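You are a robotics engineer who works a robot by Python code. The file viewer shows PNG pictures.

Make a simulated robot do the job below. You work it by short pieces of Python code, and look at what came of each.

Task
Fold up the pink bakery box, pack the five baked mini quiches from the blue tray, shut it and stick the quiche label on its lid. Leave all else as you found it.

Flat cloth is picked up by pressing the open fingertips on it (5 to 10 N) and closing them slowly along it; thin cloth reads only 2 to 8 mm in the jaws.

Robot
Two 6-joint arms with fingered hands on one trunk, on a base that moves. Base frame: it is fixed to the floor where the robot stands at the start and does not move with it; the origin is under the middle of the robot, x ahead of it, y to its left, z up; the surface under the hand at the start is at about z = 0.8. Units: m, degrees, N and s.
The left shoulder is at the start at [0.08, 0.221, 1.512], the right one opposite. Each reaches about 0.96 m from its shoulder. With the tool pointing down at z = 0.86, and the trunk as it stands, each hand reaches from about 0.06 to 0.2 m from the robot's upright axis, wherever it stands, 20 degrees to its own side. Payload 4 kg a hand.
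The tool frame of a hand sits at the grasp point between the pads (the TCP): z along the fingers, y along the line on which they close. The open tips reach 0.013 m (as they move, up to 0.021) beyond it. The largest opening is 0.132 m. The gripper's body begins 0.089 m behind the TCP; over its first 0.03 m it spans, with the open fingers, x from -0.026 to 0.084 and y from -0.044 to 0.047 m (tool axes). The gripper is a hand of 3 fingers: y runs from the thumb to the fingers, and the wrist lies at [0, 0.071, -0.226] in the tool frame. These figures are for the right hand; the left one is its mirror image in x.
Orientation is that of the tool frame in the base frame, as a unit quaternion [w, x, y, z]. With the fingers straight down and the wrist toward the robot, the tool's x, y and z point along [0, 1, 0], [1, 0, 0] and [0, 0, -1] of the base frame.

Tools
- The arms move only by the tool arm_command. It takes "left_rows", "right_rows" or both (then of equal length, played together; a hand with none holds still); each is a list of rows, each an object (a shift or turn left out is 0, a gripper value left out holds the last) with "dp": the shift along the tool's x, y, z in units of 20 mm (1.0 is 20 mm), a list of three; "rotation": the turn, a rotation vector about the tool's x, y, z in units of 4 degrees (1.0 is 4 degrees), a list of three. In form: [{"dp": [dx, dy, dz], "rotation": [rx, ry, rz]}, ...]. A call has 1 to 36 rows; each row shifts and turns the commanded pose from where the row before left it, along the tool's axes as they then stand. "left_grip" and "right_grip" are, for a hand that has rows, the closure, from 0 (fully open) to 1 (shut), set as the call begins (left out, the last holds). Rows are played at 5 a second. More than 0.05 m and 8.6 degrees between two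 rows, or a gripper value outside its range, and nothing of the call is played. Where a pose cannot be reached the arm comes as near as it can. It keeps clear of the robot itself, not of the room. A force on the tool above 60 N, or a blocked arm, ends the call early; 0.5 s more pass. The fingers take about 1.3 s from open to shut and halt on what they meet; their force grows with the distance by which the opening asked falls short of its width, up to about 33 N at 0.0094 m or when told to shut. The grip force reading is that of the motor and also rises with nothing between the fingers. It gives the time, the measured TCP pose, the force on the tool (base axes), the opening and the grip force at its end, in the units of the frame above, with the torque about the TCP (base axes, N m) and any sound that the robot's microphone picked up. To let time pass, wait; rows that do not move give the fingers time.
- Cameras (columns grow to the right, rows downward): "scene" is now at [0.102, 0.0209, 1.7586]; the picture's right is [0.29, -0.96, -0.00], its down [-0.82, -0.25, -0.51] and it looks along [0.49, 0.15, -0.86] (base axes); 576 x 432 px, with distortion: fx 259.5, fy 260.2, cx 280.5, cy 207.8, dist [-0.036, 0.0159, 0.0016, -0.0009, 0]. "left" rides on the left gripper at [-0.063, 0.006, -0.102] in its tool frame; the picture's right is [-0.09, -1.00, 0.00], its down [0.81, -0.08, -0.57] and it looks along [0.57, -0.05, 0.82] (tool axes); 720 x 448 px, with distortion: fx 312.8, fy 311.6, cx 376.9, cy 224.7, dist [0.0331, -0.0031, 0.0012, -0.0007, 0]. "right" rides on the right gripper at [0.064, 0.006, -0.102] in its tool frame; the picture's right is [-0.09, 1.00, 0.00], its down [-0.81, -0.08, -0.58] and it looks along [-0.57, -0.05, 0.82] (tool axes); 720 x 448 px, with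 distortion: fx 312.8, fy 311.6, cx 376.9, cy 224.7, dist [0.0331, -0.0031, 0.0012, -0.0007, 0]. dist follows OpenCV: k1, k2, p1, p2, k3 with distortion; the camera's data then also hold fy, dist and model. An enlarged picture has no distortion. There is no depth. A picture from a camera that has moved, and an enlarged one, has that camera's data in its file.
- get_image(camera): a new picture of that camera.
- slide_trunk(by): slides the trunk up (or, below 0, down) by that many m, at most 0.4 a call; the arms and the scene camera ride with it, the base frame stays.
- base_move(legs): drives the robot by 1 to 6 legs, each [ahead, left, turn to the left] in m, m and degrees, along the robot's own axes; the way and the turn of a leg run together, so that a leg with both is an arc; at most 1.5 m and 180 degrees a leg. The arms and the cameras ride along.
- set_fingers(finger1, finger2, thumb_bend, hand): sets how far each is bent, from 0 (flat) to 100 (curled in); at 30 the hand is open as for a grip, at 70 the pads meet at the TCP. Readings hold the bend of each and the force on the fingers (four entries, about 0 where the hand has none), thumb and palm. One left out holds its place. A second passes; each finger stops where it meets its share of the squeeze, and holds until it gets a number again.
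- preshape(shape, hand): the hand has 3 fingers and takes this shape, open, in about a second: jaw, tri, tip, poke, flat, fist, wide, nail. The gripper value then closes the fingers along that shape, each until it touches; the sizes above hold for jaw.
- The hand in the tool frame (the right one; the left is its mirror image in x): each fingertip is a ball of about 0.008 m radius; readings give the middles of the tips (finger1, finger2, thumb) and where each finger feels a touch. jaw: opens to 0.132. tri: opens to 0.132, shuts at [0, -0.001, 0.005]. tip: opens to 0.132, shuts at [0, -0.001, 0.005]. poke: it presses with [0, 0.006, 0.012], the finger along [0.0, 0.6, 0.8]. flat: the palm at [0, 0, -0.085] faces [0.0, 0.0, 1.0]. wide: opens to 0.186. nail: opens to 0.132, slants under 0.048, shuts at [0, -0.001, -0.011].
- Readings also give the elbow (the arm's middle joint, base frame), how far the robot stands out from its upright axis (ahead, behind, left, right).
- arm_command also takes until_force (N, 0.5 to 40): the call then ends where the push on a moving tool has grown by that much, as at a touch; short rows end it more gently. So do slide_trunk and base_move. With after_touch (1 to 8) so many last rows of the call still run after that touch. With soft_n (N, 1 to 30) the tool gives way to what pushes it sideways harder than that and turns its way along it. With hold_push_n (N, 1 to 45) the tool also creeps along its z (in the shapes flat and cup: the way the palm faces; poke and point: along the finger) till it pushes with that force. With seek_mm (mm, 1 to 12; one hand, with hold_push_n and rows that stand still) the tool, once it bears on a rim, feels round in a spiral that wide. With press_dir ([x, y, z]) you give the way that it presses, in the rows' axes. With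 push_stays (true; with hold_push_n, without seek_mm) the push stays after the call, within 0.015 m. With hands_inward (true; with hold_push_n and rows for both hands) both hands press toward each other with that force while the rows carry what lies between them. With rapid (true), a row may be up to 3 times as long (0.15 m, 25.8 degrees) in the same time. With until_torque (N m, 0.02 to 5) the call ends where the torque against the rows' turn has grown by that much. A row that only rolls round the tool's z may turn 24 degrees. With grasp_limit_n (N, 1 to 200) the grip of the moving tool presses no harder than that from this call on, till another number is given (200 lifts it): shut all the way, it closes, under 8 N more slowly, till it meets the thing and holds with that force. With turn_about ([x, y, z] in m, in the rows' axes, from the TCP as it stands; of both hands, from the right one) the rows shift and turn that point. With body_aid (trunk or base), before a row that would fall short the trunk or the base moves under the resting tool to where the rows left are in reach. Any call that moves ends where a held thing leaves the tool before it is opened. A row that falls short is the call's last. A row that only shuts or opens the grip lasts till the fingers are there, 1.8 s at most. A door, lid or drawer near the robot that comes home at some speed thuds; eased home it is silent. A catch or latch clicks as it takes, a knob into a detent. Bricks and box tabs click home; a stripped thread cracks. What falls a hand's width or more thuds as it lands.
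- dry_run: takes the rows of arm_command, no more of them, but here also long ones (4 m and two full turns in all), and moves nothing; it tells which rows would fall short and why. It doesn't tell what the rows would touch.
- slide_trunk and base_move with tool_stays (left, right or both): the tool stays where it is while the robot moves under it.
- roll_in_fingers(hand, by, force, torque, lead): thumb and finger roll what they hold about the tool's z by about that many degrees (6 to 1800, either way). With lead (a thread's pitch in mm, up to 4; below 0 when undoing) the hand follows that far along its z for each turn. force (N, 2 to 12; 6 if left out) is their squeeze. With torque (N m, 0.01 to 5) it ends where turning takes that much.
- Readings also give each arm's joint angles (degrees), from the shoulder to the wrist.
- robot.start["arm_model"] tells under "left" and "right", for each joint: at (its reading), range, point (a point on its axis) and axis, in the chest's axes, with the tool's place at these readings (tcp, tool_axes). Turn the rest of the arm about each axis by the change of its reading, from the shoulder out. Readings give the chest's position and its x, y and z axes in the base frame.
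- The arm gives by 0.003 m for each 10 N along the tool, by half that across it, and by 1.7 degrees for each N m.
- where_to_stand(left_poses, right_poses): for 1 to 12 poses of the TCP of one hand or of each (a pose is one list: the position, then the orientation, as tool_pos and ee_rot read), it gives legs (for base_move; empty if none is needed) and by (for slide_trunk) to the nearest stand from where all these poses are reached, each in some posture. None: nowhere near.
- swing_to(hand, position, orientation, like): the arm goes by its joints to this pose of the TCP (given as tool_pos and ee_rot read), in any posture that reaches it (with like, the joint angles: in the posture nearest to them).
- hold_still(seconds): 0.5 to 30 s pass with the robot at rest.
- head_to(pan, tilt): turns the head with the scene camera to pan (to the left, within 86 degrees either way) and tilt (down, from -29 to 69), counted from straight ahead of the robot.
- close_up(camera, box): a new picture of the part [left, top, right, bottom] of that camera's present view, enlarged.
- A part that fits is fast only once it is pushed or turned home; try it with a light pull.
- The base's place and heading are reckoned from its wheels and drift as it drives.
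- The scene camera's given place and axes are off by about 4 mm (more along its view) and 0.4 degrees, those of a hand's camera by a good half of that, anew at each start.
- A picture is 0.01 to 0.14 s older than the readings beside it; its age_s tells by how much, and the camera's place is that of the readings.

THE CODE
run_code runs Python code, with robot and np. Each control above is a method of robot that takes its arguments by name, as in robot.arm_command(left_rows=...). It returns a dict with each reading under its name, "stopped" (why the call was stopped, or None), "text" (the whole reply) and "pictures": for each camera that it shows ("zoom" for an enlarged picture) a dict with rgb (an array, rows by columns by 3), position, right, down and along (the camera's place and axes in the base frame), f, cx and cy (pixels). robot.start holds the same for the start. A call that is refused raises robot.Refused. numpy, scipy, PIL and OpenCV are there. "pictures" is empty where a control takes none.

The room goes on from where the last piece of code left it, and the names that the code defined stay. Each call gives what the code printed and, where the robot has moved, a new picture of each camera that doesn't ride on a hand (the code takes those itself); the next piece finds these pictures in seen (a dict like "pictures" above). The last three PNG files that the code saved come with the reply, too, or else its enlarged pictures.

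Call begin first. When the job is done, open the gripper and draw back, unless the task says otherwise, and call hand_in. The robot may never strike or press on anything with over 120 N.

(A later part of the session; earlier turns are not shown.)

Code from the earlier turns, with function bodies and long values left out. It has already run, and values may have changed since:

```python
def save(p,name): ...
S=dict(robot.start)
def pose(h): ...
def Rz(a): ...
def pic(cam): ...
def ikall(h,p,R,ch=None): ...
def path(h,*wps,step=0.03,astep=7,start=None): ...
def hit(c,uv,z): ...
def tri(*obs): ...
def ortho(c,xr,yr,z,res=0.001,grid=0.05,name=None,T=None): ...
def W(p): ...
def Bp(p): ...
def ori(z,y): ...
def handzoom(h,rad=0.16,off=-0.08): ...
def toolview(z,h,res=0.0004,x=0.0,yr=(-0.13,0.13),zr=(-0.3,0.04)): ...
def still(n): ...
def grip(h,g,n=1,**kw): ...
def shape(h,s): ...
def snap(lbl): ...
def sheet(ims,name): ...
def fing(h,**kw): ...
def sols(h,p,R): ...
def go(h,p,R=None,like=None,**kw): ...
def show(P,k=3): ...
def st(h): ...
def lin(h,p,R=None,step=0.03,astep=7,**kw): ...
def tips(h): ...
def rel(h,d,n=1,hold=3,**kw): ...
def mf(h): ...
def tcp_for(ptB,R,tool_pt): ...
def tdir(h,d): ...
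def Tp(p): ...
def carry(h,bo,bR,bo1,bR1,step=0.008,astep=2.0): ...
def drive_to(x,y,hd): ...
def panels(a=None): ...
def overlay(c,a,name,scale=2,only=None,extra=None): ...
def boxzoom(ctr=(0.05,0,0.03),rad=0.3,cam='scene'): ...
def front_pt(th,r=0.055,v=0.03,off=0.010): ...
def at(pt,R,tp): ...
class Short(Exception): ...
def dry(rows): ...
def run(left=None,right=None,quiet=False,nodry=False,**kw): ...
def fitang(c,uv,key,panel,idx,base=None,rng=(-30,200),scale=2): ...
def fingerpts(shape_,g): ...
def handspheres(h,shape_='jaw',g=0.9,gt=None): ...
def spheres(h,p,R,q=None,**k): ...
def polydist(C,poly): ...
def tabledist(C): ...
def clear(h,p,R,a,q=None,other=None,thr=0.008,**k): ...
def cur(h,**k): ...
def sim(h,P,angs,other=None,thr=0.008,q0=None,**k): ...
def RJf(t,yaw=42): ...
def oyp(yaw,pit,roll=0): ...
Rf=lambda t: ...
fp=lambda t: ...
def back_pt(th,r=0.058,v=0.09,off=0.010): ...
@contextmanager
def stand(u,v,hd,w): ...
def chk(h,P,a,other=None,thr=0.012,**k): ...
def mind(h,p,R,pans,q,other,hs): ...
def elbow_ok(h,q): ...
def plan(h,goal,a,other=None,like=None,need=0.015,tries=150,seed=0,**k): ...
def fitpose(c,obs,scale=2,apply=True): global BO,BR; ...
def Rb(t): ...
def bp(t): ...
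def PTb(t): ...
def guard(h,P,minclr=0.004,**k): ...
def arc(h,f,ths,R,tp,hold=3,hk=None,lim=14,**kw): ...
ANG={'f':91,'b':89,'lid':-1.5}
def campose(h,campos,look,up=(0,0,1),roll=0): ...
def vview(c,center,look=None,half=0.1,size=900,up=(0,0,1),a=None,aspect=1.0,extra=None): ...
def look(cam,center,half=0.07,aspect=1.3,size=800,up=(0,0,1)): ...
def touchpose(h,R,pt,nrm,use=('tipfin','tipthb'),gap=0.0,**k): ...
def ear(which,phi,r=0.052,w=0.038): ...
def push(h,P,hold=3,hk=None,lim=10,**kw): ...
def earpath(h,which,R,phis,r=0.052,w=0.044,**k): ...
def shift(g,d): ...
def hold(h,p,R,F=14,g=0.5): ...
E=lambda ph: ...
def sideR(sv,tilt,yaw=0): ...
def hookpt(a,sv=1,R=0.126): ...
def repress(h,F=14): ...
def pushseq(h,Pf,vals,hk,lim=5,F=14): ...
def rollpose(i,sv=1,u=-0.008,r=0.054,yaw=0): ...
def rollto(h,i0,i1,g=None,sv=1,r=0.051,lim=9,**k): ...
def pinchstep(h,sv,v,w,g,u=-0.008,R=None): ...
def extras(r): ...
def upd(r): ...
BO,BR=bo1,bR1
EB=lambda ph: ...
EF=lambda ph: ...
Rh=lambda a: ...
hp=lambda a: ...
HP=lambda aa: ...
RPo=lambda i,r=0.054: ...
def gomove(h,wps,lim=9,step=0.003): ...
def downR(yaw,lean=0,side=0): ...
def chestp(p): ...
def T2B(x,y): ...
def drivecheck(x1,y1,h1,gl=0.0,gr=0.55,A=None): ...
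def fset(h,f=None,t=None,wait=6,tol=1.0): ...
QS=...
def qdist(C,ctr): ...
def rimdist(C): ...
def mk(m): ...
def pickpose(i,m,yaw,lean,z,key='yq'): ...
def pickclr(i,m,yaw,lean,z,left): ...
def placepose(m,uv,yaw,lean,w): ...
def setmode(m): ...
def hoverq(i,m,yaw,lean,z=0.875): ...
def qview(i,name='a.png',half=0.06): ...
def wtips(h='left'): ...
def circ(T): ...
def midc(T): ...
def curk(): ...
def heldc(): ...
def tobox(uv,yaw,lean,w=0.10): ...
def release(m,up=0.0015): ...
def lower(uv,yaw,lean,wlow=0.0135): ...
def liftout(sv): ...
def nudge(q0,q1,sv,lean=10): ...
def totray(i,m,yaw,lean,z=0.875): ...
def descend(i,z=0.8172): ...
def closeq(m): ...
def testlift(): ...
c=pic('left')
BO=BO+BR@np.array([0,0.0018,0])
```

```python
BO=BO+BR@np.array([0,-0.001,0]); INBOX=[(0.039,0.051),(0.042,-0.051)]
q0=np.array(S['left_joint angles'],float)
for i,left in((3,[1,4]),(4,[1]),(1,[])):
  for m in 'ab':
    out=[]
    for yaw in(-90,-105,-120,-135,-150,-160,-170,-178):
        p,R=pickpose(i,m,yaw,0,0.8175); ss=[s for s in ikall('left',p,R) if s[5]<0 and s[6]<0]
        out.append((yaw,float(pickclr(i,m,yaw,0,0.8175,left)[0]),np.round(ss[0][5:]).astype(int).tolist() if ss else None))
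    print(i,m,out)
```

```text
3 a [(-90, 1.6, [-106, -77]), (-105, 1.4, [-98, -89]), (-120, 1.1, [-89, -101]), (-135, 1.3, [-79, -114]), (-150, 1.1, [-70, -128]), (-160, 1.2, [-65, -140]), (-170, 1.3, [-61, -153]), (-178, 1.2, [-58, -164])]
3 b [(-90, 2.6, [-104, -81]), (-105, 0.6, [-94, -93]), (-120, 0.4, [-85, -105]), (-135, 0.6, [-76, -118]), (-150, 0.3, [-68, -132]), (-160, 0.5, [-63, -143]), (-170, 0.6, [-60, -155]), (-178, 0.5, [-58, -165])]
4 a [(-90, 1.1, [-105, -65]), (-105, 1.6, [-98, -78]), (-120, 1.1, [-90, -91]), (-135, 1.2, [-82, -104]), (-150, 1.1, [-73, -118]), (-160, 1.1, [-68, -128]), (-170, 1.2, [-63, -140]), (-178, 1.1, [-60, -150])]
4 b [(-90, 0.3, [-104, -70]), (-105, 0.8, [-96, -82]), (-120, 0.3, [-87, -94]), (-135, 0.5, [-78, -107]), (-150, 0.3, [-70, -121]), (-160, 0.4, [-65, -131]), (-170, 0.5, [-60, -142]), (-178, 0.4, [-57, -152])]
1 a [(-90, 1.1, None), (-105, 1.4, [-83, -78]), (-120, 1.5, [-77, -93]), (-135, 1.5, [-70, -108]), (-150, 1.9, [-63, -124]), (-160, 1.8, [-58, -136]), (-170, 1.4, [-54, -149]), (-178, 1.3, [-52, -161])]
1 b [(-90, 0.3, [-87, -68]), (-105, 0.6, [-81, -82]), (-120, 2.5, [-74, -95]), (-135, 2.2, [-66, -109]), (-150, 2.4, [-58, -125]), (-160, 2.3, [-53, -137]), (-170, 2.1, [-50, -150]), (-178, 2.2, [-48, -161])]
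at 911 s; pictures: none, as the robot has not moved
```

```python
totray(3,'a',-125,0)
```

```text
[] [ -39.9263    3.4482    0.      102.1479  -38.4829  -93.1351 -110.87  ]
bend [63.0, 63.0, 39.0] tips y [ 0.02    0.0196 -0.0603] z [0.0048 0.0055 0.0047] ff [0.1, 0.0, 0.0, 0.1, 0.1, 0.1] None None
[63.0, 63.0, 39.0] fingers
left B [ 0.1543 -0.4403  0.0803] z [-0.004   0.0004 -1.    ] y [-0.5769 -0.8168  0.0019] F [-0.3152 -0.0256 -0.3   ] w 0.0655 J [-40.9, 2.7, 0.0, 103.4, -38.8, -94.0, -110.5] ff [0.0, 0.1, 0.0, 0.1, 0.1, 0.0]
at 918 s; pictures: scene, a.png, b.png
```

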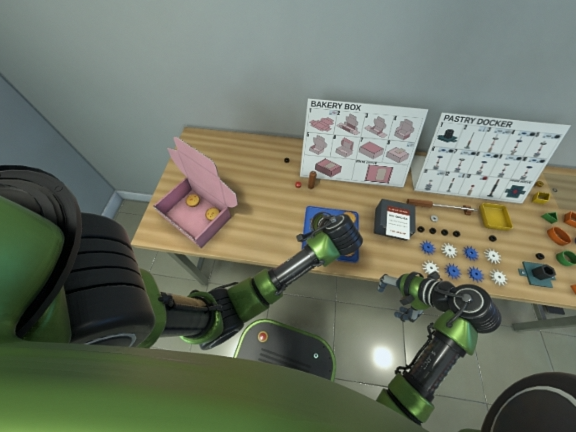

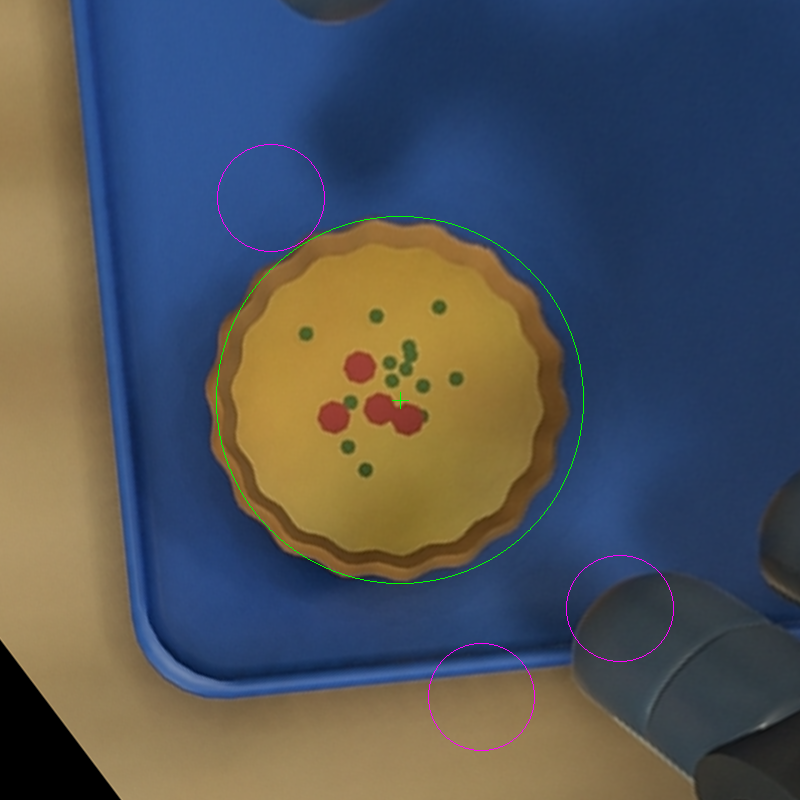

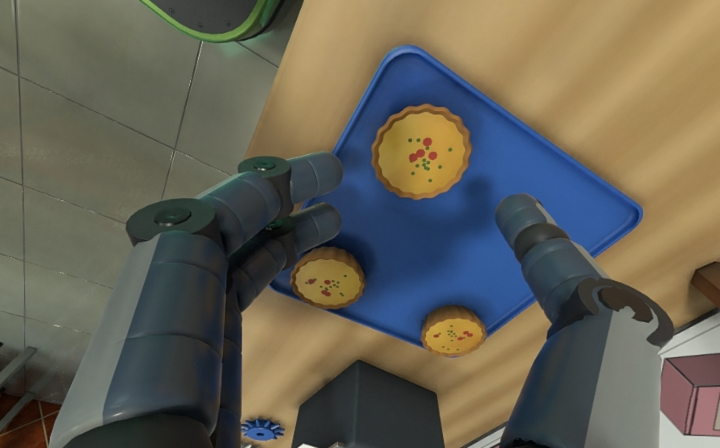

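```python
QS[3]=QS[3]+[0,0.0018]; descend(3,0.8185); closeq('a'); save(pic('left'),'a.png')
```

```text
centre err [0.0016 0.0012] gap 0.00594926192071929
None
[[0.5141 0.1523 0.8203]
 [0.5273 0.1315 0.8195]
 [0.5889 0.1839 0.8202]] (array([0.554 , 0.1624]), np.float64(0.04094926192071928)) [0.0, 0.1, 0.0, 0.1, 0.0, 0.0] [0.09, 0.33, 0.01]
bend [68.0, 68.0, 39.0] tips y [ 0.0112  0.0125 -0.0603] z [0.0049 0.0045 0.0047] ff [0.0, 0.1, 0.0, 0.0, 0.0, 0.1] None None
bend [70.0, 70.0, 39.0] tips y [ 0.0082  0.0077 -0.0607] z [0.0046 0.0051 0.0037] ff [0.1, 0.9, 0.0, 0.0, 0.8, 0.1] [None, [0.0095, 0.0012, 0.0051], [0.0003, -0.0531, 0.0049]] None
bend [70.0, 70.0, 38.0] tips y [ 0.0069  0.0066 -0.0607] z [0.0047 0.0048 0.0037] ff [0.6, 1.0, 0.0, 0.1, 1.3, 0.0] [[-0.01, 0.0007, 0.0046], [0.0087, 0.0005, 0.0048], [0.0006, -0.0528, 0.0052]] None
bend [71.0, 71.0, 39.0] tips y [ 0.0049  0.0055 -0.0625] z [0.0042 0.0051 0.0042] ff [1.2, 1.0, 0.1, 0.0, 2.1, 0.1] [[-0.0102, -0.0013, 0.0045], [0.0088, -0.0006, 0.0041], [0.0002, -0.0546, 0.0052]] None
[[0.527  0.16   0.8209]
 [0.5391 0.1393 0.8199]
 [0.5908 0.185  0.8207]] 2.4
at 932 s; pictures: scene, a.png
```

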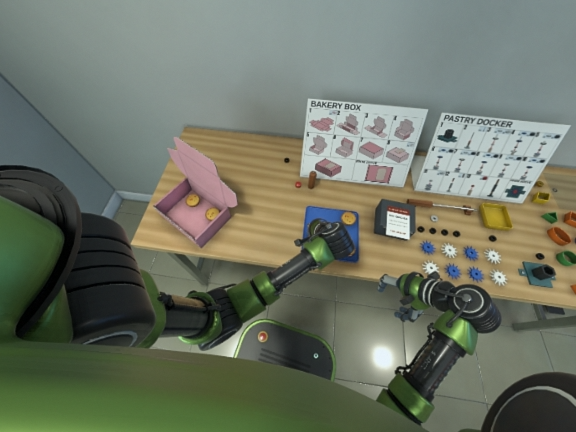

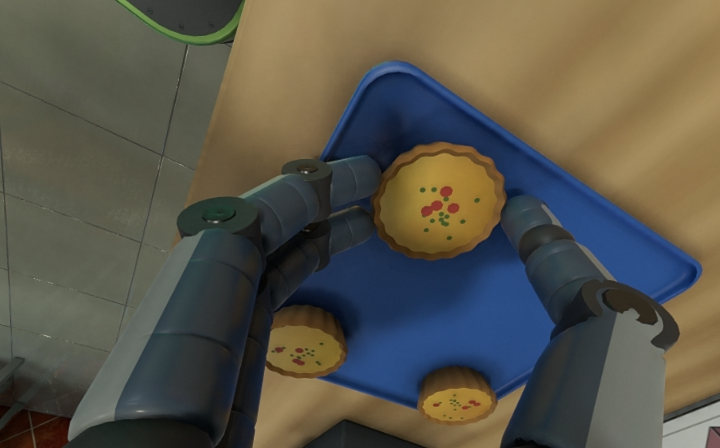

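```python
def regrip(m,d,z=0.8165):
    p,R=pose('left'); P=path('left',(p+np.r_[d,0.0003],R),step=0.003); r=run(left=P+[P[-1]]*2,quiet=True,until_force=3.5); print(r['stopped'],S['left_finger forces'])
    fset('left',67,None) if m=='a' else fset('left',None,67)
    p,R=pose('left'); T=wtips(); e=R[:,1]*(-0.0015 if m=='a' else 0.0015); e[2]=0
    P=path('left',(p+e,R),(p+e+[0,0,z-T[:,2].mean()],R),step=0.0015); r=run(left=P+[P[-1]]*3,quiet=True,until_force=3.0); print(r['stopped'],wtips())
    for f in(70,71.5,73,74):
        r=fset('left',f,None) if m=='a' else fset('left',None,f)
        if S['left_finger forces'][4]>2.0: break
    print(wtips())
regrip('a',[0.014,-0.012]); testlift()
```

```text
None [1.3, 1.0, 0.0, 0.0, 2.2, 0.0]
bend [67.0, 67.0, 39.0] tips y [ 0.0128  0.0119 -0.0603] z [0.0062 0.0062 0.0044] ff [0.0, 0.0, 0.0, 0.0, 0.1, 0.0] None None
None [[0.5349 0.1451 0.8155]
 [0.547  0.1247 0.8144]
 [0.6034 0.1733 0.8171]]
bend [70.0, 70.0, 39.0] tips y [ 0.0071  0.0091 -0.0608] z [0.0055 0.0049 0.0042] ff [0.1, 0.2, 0.0, 0.0, 0.2, 0.0] None None
bend [71.0, 71.0, 39.0] tips y [ 0.0058  0.0059 -0.0608] z [0.004  0.0038 0.0042] ff [0.6, 1.0, 0.1, 0.1, 1.5, 0.0] [[-0.01, 0.0007, 0.0032], [0.0095, 0.0007, 0.0015], [-0.0007, -0.0529, 0.0022]] None
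bend [72.0, 71.0, 38.0] tips y [ 0.0055  0.0052 -0.0608] z [0.0039 0.0045 0.0042] ff [1.3, 1.3, 0.0, 0.0, 2.7, 0.0] [[-0.0095, -0.0011, 0.0022], [0.0096, -0.001, 0.0015], [0.0, -0.0535, 0.0012]] None
[[0.5407 0.1496 0.8178]
 [0.5538 0.129  0.8171]
 [0.6037 0.1738 0.8173]]
ff [1.4, 1.1, 0.0, 0.1, 2.5, 0.0] [0.2, 0.19, -0.17]
at 944 s; pictures: scene, b.png
```

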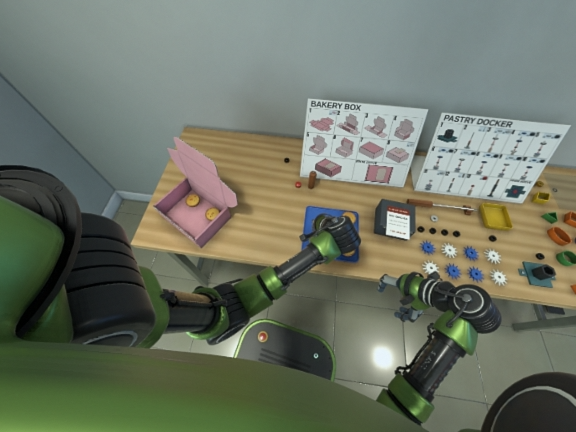

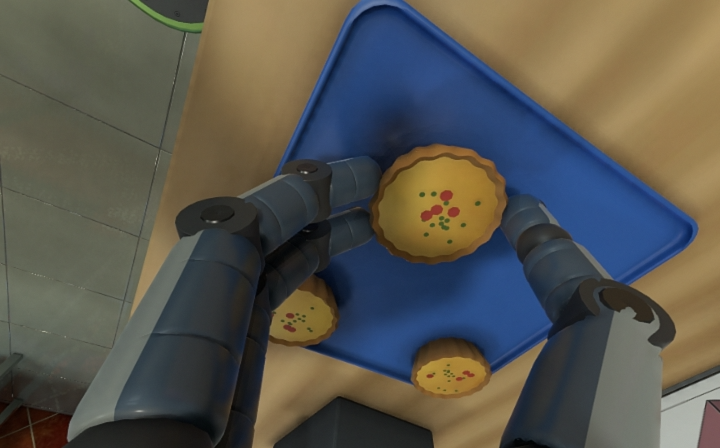

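```python
tobox((-0.026,0.049),-90,0)
lower((-0.026,0.052),-90,0,wlow=0.0145)
r=upd(robot.arm_command(left_rows=still(1),grasp_limit_n=8))
r=fset('left',64.5,None); save(pic('left'),'c.png')
if S['left_finger forces'][4]<0.35: liftout(1)
```

```text
ff [1.4, 1.2, 0.0, 0.0, 2.6, 0.0]
[] [  33.6847    1.5969    0.      108.4172  -23.4055  -77.4539 -144.5632]
left B [-0.023   0.0249  0.1007] z [-0.0012 -0.0043 -1.    ] y [ 0.0041 -1.      0.0043] F [-0.5112  0.4344 -1.3   ] w 0.0518 J [33.7, 1.5, 0.0, 108.3, -23.3, -77.3, -144.3] ff [1.4, 1.2, 0.0, 0.1, 2.7, 0.0]
[]
[ 0.2  -0.03  0.02] [0.025  0.0246 0.0248] [1.4, 1.2, 0.0, 0.0, 2.6, 0.1]
[-0.04  0.21 -0.32] [0.0215 0.021  0.0211] [1.4, 1.2, 0.0, 0.0, 2.5, 0.0]
[-0.09 -0.02 -0.82] [0.0196 0.0191 0.0192] [1.4, 1.2, 0.0, 0.0, 2.6, 0.1]
[-0.18 -0.17 -0.05] [0.0168 0.0164 0.0167] [1.5, 1.2, 0.0, 0.0, 2.6, 0.1]
[-0.45 -0.18  0.9 ] [0.0158 0.0154 0.0157] [1.5, 1.3, 0.0, 0.0, 2.5, 0.0]
[[-0.0405  0.0186  0.0158]
 [-0.0161  0.0188  0.0154]
 [-0.0276  0.0849  0.0157]]
bend [64.0, 64.0, 39.0] tips y [ 0.0181  0.0175 -0.06  ] z [0.004  0.0054 0.0039] ff [0.0, 0.0, 0.0, 0.0, 0.0, 0.0] None None
ff [0.0, 0.0, 0.0, 0.1, 0.0, 0.1]
left B [-0.0425  0.0159  0.1143] z [ 0.0059  0.0012 -1.    ] y [-0.0061 -1.     -0.0012] F [-0.1312  0.0528 -0.1   ] w 0.064 J [35.5, -0.9, 0.0, 113.4, -21.8, -78.5, -147.2] ff [0.0, 0.1, 0.0, 0.0, 0.0, 0.0]
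at 967 s; pictures: scene, c.png, a.png, b.png
```

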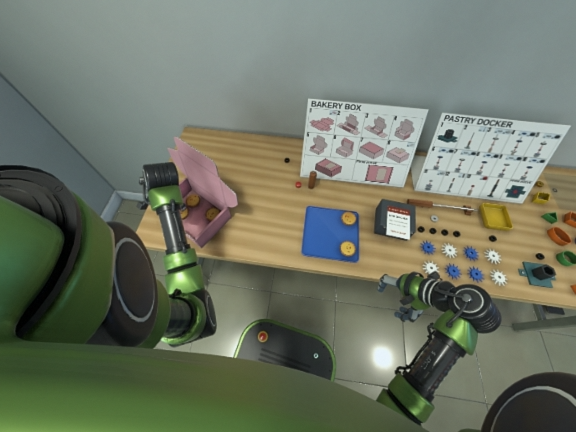

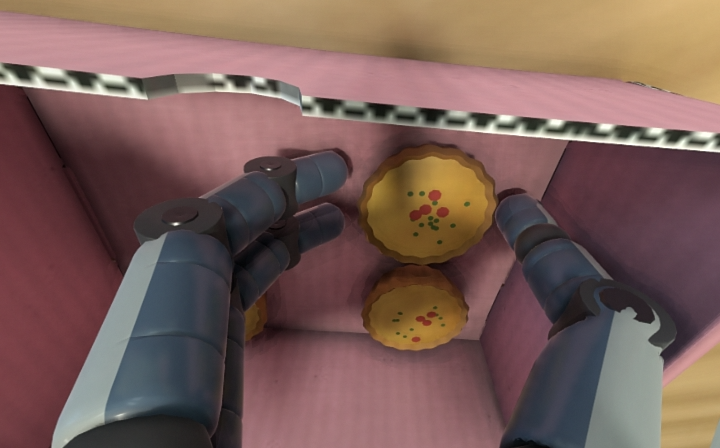

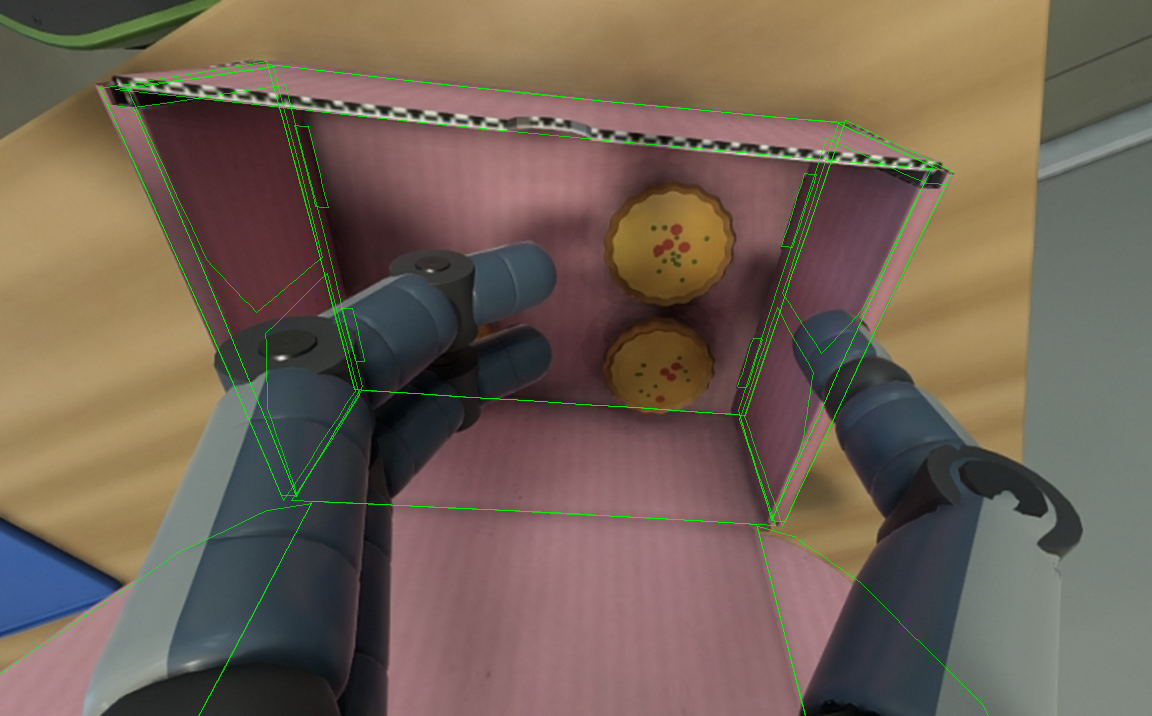

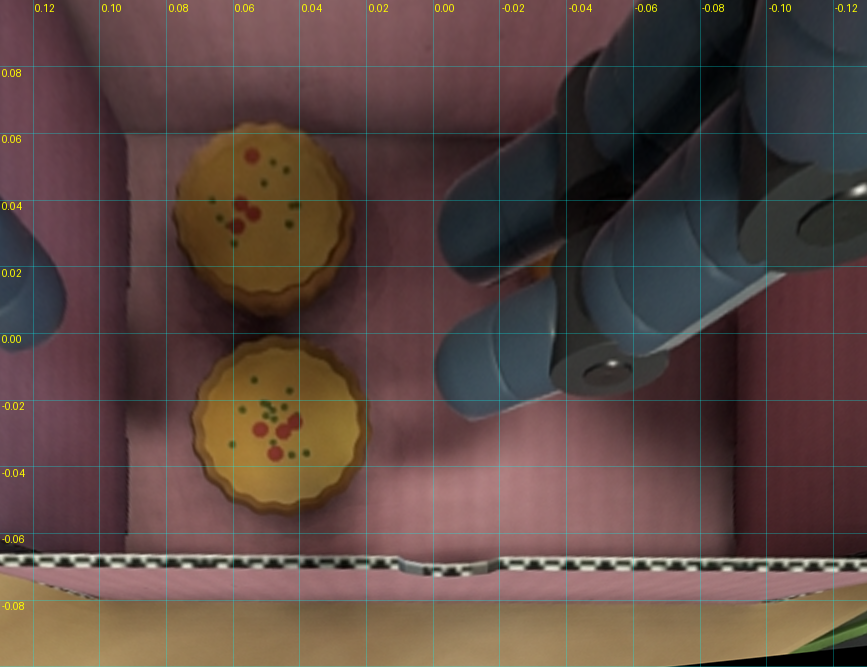

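```python
r=upd(robot.arm_command(left_rows=still(1),grasp_limit_n=4))
def nudge(q0,q1,sv,lean=0):
    R=downR(-90,lean)
    if sv>0: fset('left',63,37.5); yh=-0.0285; y0=-0.0215
    else: fset('left',37.5,63); yh=0.030; y0=0.0215
    f=lambda q,y,w:(W([q[0],q[1],w])-R@np.array([0,y,0.0048]),R)
    P=path('left',f([q0[0],q0[1]],y0,0.09),step=0.02); run(left=P+[P[-1]],quiet=True)
    P=path('left',f(q0,y0,0.03),step=0.006)+path('left',f(q0,y0,0.0165),step=0.003,start=f(q0,y0,0.03))
    r=run(left=P+[P[-1]]*2,quiet=True,until_force=3.5)
    if r['stopped']: st('left'); raise Short(r['stopped'])
    print(tips('left'))
    if sv>0: fset('left',69,None)
    else: fset('left',None,69)
    P=path('left',f(q1,yh,0.0165),step=0.002); r=run(left=P+[P[-1]]*2,quiet=True,until_force=3.5); print(r['stopped'],tips('left'),S['left_finger forces'])
    if sv>0: fset('left',72,None); print(tips('left')); fset('left',65,None)
    else: fset('left',None,72.5); print(tips('left')); fset('left',None,65)
    liftout(sv)
nudge((-0.027,0.046),(-0.0215,0.0545),1)
```

```text
bend [63.0, 63.0, 37.0] tips y [ 0.019   0.0205 -0.0627] z [0.0041 0.0045 0.0038] ff [0.1, 0.0, 0.1, 0.1, 0.0, 0.1] None None
[[-0.0391  0.0057  0.0177]
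 [-0.0154  0.0043  0.0173]
 [-0.0271  0.0874  0.0177]]
bend [69.0, 69.0, 37.0] tips y [ 0.0102  0.0107 -0.0627] z [0.0051 0.0045 0.0038] ff [0.1, 0.2, 0.1, 0.0, 0.0, 0.0] None None
None [[-0.0324  0.0163  0.0168]
 [-0.0088  0.0156  0.0172]
 [-0.0198  0.0891  0.0179]] [0.1, 0.0, 0.1, 0.0, 0.0, 0.1]
bend [72.0, 72.0, 36.0] tips y [ 0.0043  0.0055 -0.0627] z [0.0041 0.0026 0.0049] ff [1.3, 0.1, 0.0, 0.0, 1.3, 0.0] [[-0.0097, -0.0017, 0.002], None, [-0.0022, -0.056, 0.0024]] None
[[-0.0335  0.0223  0.0176]
 [-0.0083  0.021   0.0189]
 [-0.0202  0.0892  0.0168]]
bend [66.0, 65.0, 36.0] tips y [ 0.014   0.0153 -0.0639] z [0.005  0.0053 0.0042] ff [0.0, 0.0, 0.0, 0.0, 0.0, 0.0] None None
ff [0.1, 0.0, 0.0, 0.0, 0.0, 0.0]
left B [-0.0365  0.0191  0.1166] z [-0.0039 -0.0008 -1.    ] y [-0.0061 -1.      0.0008] F [0.2504 0.4328 0.2   ] w 0.0649 J [34.7, 0.3, 0.0, 112.6, -22.6, -79.4, -146.9] ff [0.0, 0.0, 0.0, 0.0, 0.0, 0.0]
at 986 s; pictures: scene, a.png, b.png
```

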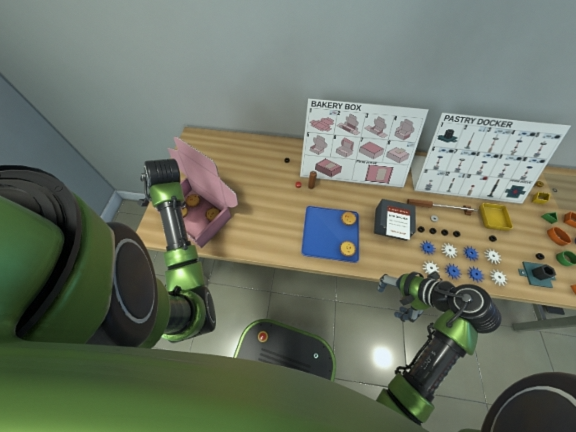

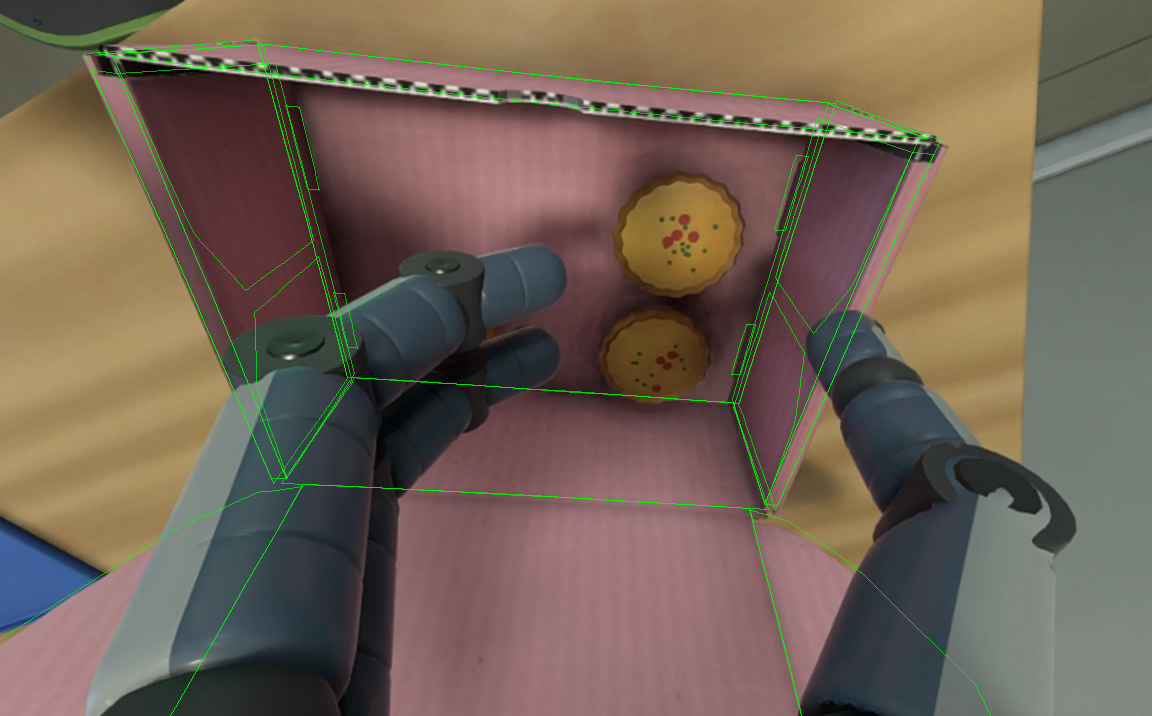

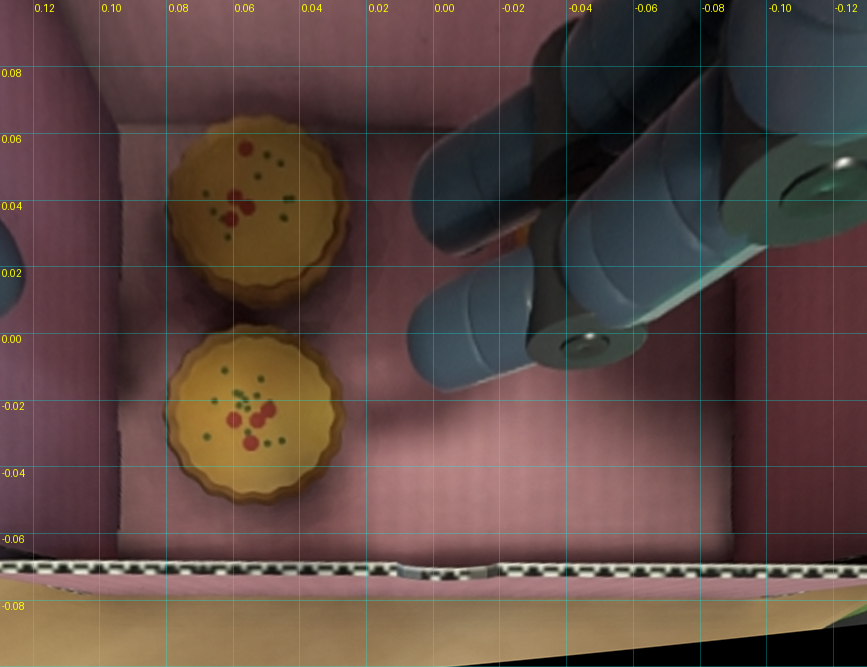

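```python
INBOX=[(0.039,0.052),(0.042,-0.051),(-0.024,0.053)]
totray(4,'b',-115,0)
```

```text
[] [-44.0398  19.97     0.      80.1281 -40.3129 -97.6831 -96.7198]
bend [39.0, 39.0, 64.0] tips y [ 0.0591  0.0591 -0.0203] z [0.0061 0.0062 0.005 ] ff [0.1, 0.0, 0.1, 0.0, 0.1, 0.0] None None
[39.0, 39.0, 64.0] fingers
left B [ 0.2335 -0.504   0.0793] z [-0.0059  0.0041 -1.    ] y [-0.4158 -0.9095 -0.0012] F [ 0.1024 -1.2608  0.2   ] w 0.0652 J [-44.7, 20.2, 0.0, 80.0, -40.6, -98.6, -96.2] ff [0.0, 0.0, 0.0, 0.1, 0.1, 0.0]
at 994 s; pictures: scene, a.png, b.png
```

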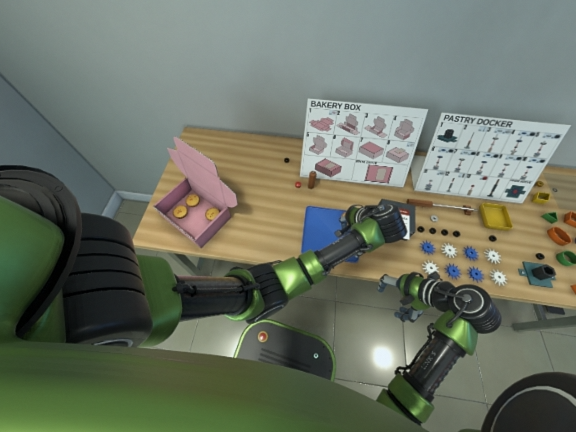

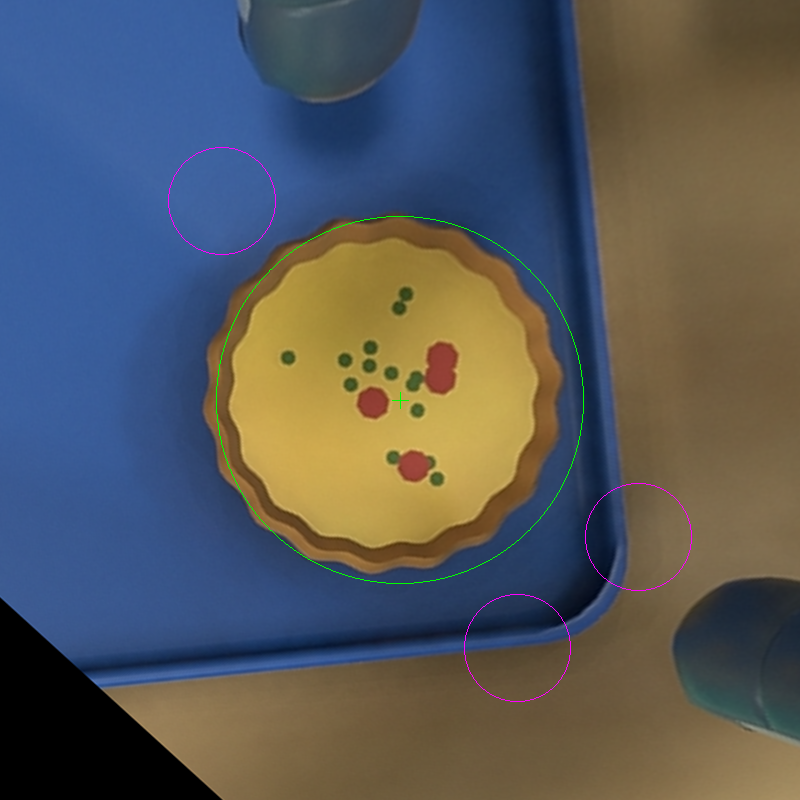

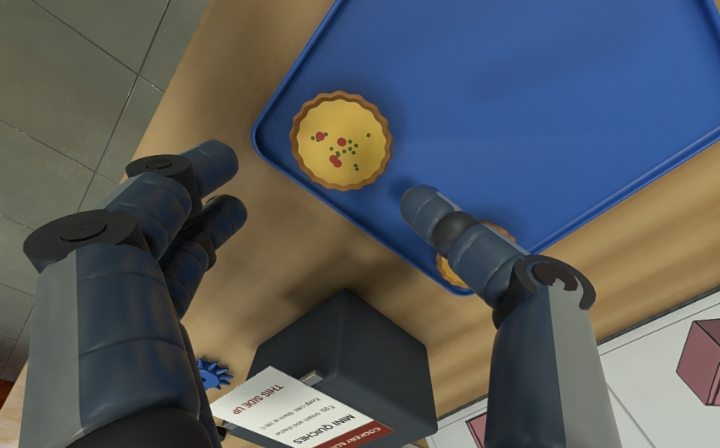

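```python
QS[4]=QS[4]+[0.001,0.0022]; descend(4,0.8195)
p,R=pose('left'); d=-R[:,1].copy(); d[2]=0; d*=0.024
P=path('left',(p+d,R),step=0.003); r=run(left=P+[P[-1]]*2,quiet=True,until_force=3.5); print(r['stopped'],S['left_finger forces'])
p,R=pose('left'); T=wtips(); e=-d*0.1
P=path('left',(p+e,R),(p+e+[0,0,0.8165-T[:,2].mean()],R),step=0.0015); r=run(left=P+[P[-1]]*3,quiet=True,until_force=3.0); print(r['stopped'],wtips())
save(pic('left'),'a.png')
closeq('b'); testlift()
```

```text
centre err [-0.0024  0.0015] gap 0.005607162960146933
None
[[0.5284 0.0288 0.8168]
 [0.545  0.0106 0.8165]
 [0.5955 0.0731 0.8179]] (array([0.5654, 0.0458]), np.float64(0.040606113694756855)) [0.1, 0.0, 0.0, 0.1, 0.1, 0.0] [0.05, 0.04, 0.05]
None [0.2, 0.1, 0.0, 0.1, 0.1, 0.0]
None [[0.5436 0.0428 0.8181]
 [0.5603 0.0253 0.8166]
 [0.6108 0.0878 0.818 ]]
bend [39.0, 39.0, 69.0] tips y [ 0.0597  0.0591 -0.0125] z [0.0049 0.0062 0.0052] ff [0.1, 0.0, 0.1, 0.1, 0.0, 0.0] None None
bend [39.0, 38.0, 70.0] tips y [ 0.06    0.0592 -0.0088] z [0.0053 0.0049 0.0049] ff [0.1, 0.2, 0.0, 0.0, 0.3, 0.1] None None
bend [39.0, 39.0, 70.0] tips y [ 0.0589  0.059  -0.0096] z [0.0054 0.0059 0.0053] ff [0.7, 0.5, 0.0, 0.1, 1.3, 0.1] [[-0.0105, 0.0518, 0.0029], [0.0095, 0.0524, 0.0028], [0.0012, -0.0011, 0.0029]] None
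bend [38.0, 38.0, 72.0] tips y [ 0.0602  0.0614 -0.0052] z [0.0062 0.005  0.0027] ff [1.1, 1.1, 0.1, 0.1, 2.4, 0.0] [[-0.0101, 0.0548, 0.0025], [0.0097, 0.0558, 0.0016], [0.0002, 0.0022, 0.0008]] None
[[0.5434 0.0422 0.8168]
 [0.5587 0.0237 0.8178]
 [0.5996 0.0777 0.8203]] 2.8
ff [1.3, 1.1, 0.1, 0.0, 2.4, 0.0] [-0.05, 0.01, -0.37]
at 1011 s; pictures: scene, a.png, b.png
```

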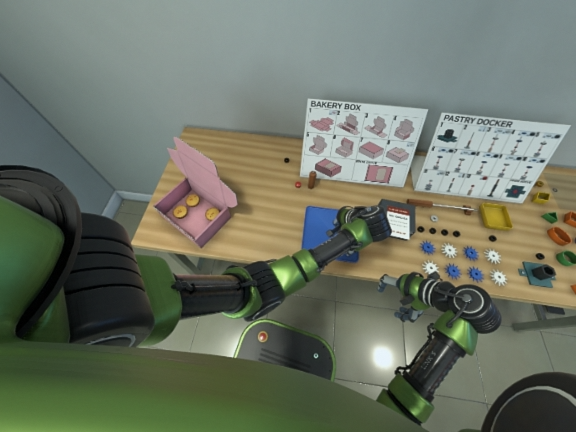

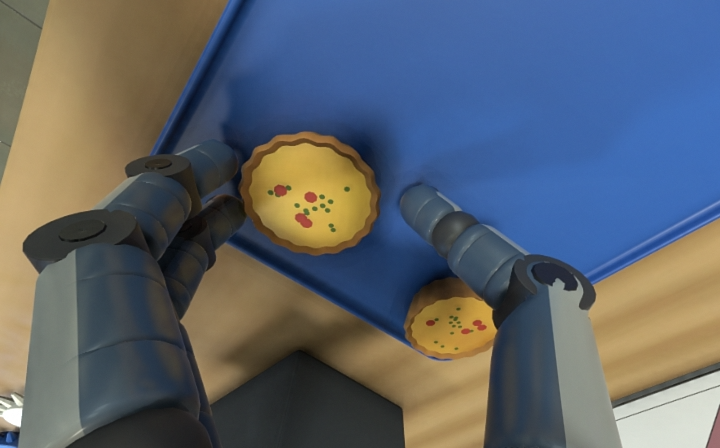

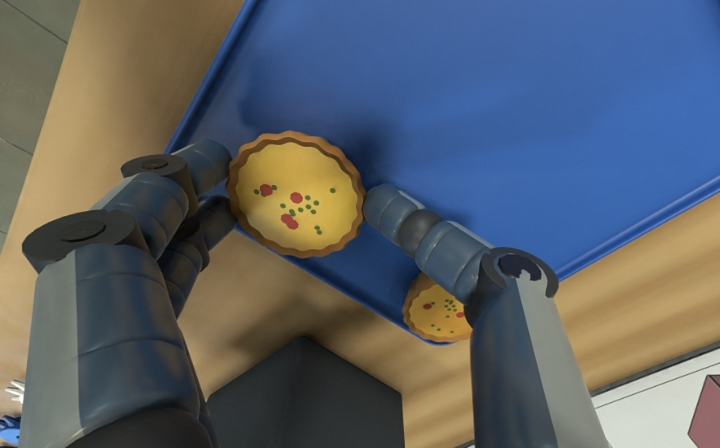

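```python
tobox((-0.021,-0.049),-90,0)
lower((-0.021,-0.0525),-90,0,wlow=0.0145)
r=upd(robot.arm_command(left_rows=still(1),grasp_limit_n=8))
r=fset('left',None,64.5); save(pic('left'),'c.png')
if S['left_finger forces'][4]<0.35: liftout(-1)
```

```text
ff [1.3, 1.1, 0.0, 0.1, 2.3, 0.0]
[] [  29.0729   -2.6215    0.      112.9703  -25.7564  -79.5579 -140.6816]
left B [-0.0191 -0.0197  0.1049] z [ 0.0082 -0.0004 -1.    ] y [-0.0018 -1.      0.0004] F [-0.748   0.2248  0.1   ] w 0.0523 J [29.2, -3.4, 0.0, 114.4, -25.3, -79.7, -140.9] ff [1.1, 1.2, 0.0, 0.0, 2.3, 0.1]
[]
[-0.02 -0.18 -0.18] [0.021  0.0221 0.024 ] [1.2, 1.2, 0.0, 0.0, 2.3, 0.0]
[ 0.09  0.09 -0.16] [0.0164 0.0175 0.0195] [1.3, 1.1, 0.1, 0.0, 2.3, 0.0]
[-0.45 -0.19  0.  ] [0.0173 0.0184 0.0204] [1.2, 1.2, 0.0, 0.0, 2.3, 0.0]
[-0.15  0.19 -0.28] [0.0154 0.0165 0.0185] [1.2, 1.2, 0.0, 0.0, 2.3, 0.1]
[ 0.29 -0.19  0.49] [0.0152 0.0163 0.0182] [1.2, 1.4, 0.0, 0.1, 2.2, 0.0]
[0.25 0.46 0.59] [0.0142 0.0153 0.0172] [0.8, 1.2, 0.0, 0.0, 2.2, 0.1]
[[-0.0339 -0.0829  0.0142]
 [-0.0098 -0.0842  0.0153]
 [-0.022  -0.0176  0.0172]]
bend [39.0, 39.0, 64.0] tips y [ 0.0594  0.0586 -0.0198] z [0.0047 0.0057 0.0037] ff [0.0, 0.0, 0.0, 0.1, 0.0, 0.1] None None
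ff [0.1, 0.0, 0.1, 0.0, 0.0, 0.0]
left B [-0.037  -0.0137  0.1147] z [-0.0063  0.0008 -1.    ] y [-0.0018 -1.     -0.0008] F [-0.012   0.5384  0.9   ] w 0.0641 J [31.5, -3.5, 0.0, 116.1, -24.5, -80.6, -143.9] ff [0.0, 0.1, 0.0, 0.1, 0.0, 0.0]
at 1036 s; pictures: scene, c.png, a.png, b.png
```

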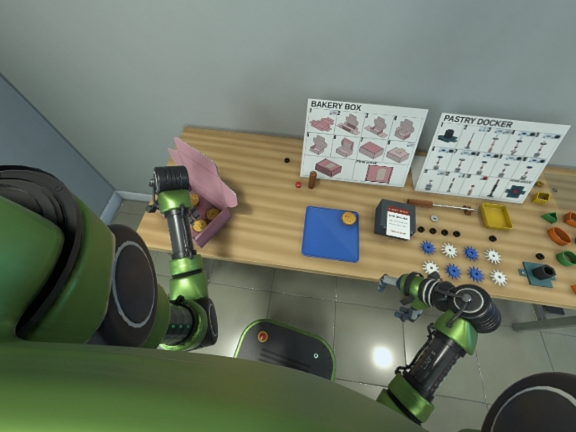

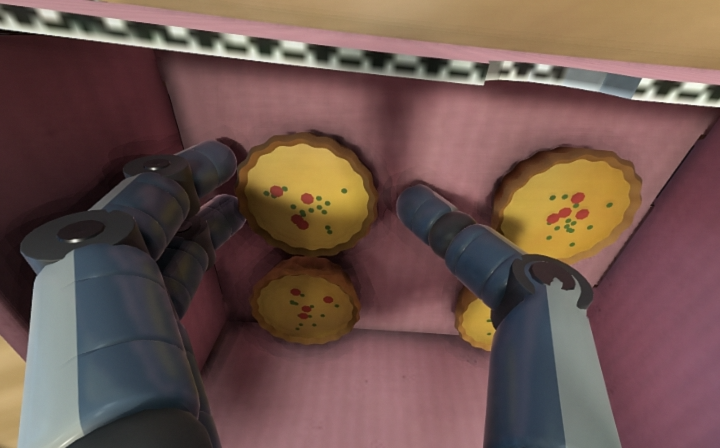

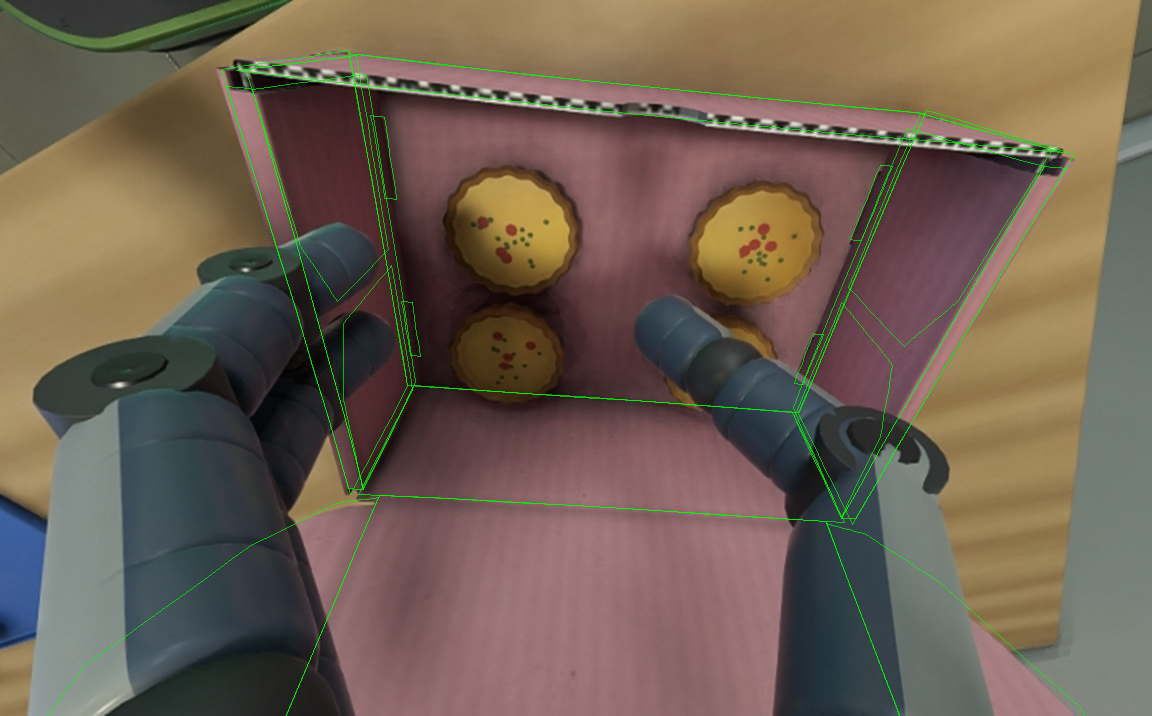

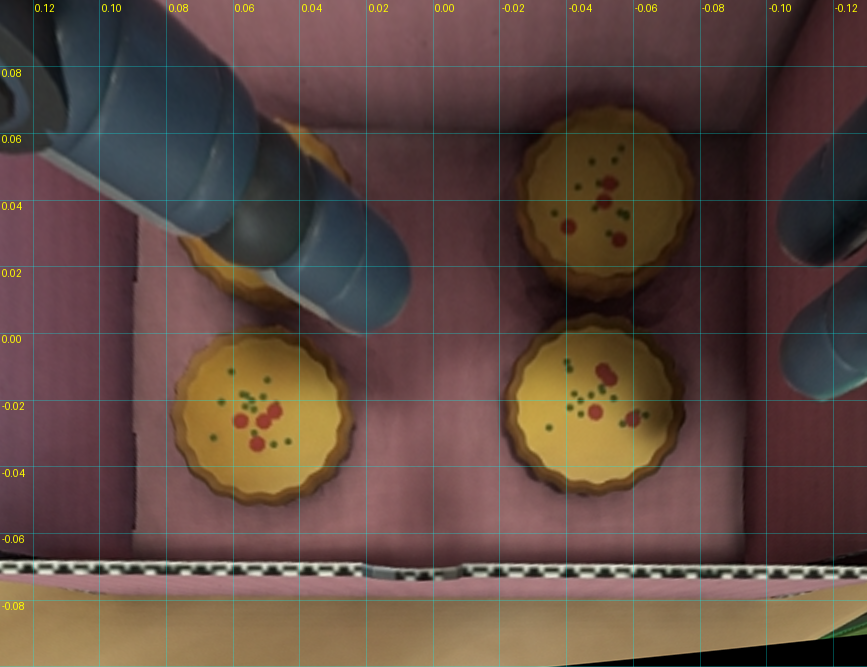

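```python
r=upd(robot.arm_command(left_rows=still(1),grasp_limit_n=4))
nudge((-0.022,-0.048),(-0.024,-0.0555),-1)
```

```text
bend [37.0, 37.0, 63.0] tips y [ 0.0624  0.0622 -0.0207] z [0.005  0.0057 0.0035] ff [0.0, 0.0, 0.0, 0.0, 0.1, 0.0] None None
[[-0.0336 -0.0874  0.0167]
 [-0.0095 -0.0877  0.0162]
 [-0.0213 -0.0048  0.0185]]
bend [37.0, 37.0, 69.0] tips y [ 0.0618  0.0622 -0.0105] z [0.0065 0.0057 0.0041] ff [0.0, 0.1, 0.1, 0.0, 0.1, 0.0] None None
None [[-0.0355 -0.0868  0.0147]
 [-0.0117 -0.0872  0.0154]
 [-0.0233 -0.0145  0.0173]] [0.0, 0.1, 0.0, 0.1, 0.1, 0.1]
bend [37.0, 37.0, 71.0] tips y [ 0.0626  0.0628 -0.0067] z [0.0061 0.0047 0.0028] ff [0.1, 0.5, 0.0, 0.1, 0.5, 0.0] [None, [0.0092, 0.0567, 0.0025], [0.0011, 0.0016, 0.0019]] None
[[-0.0369 -0.0874  0.0152]
 [-0.012  -0.0876  0.0165]
 [-0.0239 -0.0181  0.0187]]
bend [37.0, 37.0, 65.0] tips y [ 0.0626  0.0628 -0.018 ] z [0.0061 0.0047 0.0035] ff [0.0, 0.0, 0.1, 0.0, 0.0, 0.0] None None
ff [0.0, 0.0, 0.1, 0.0, 0.0, 0.0]
left B [-0.0391 -0.0181  0.1133] z [-0.0024  0.0016 -1.    ] y [ 0.0061 -1.     -0.0016] F [ 0.3016 -0.1976 -0.4   ] w 0.0658 J [31.4, -4.4, 0.0, 117.0, -24.8, -80.5, -143.2] ff [0.1, 0.0, 0.0, 0.0, 0.2, 0.1]
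at 1055 s; pictures: scene, a.png, b.png
```

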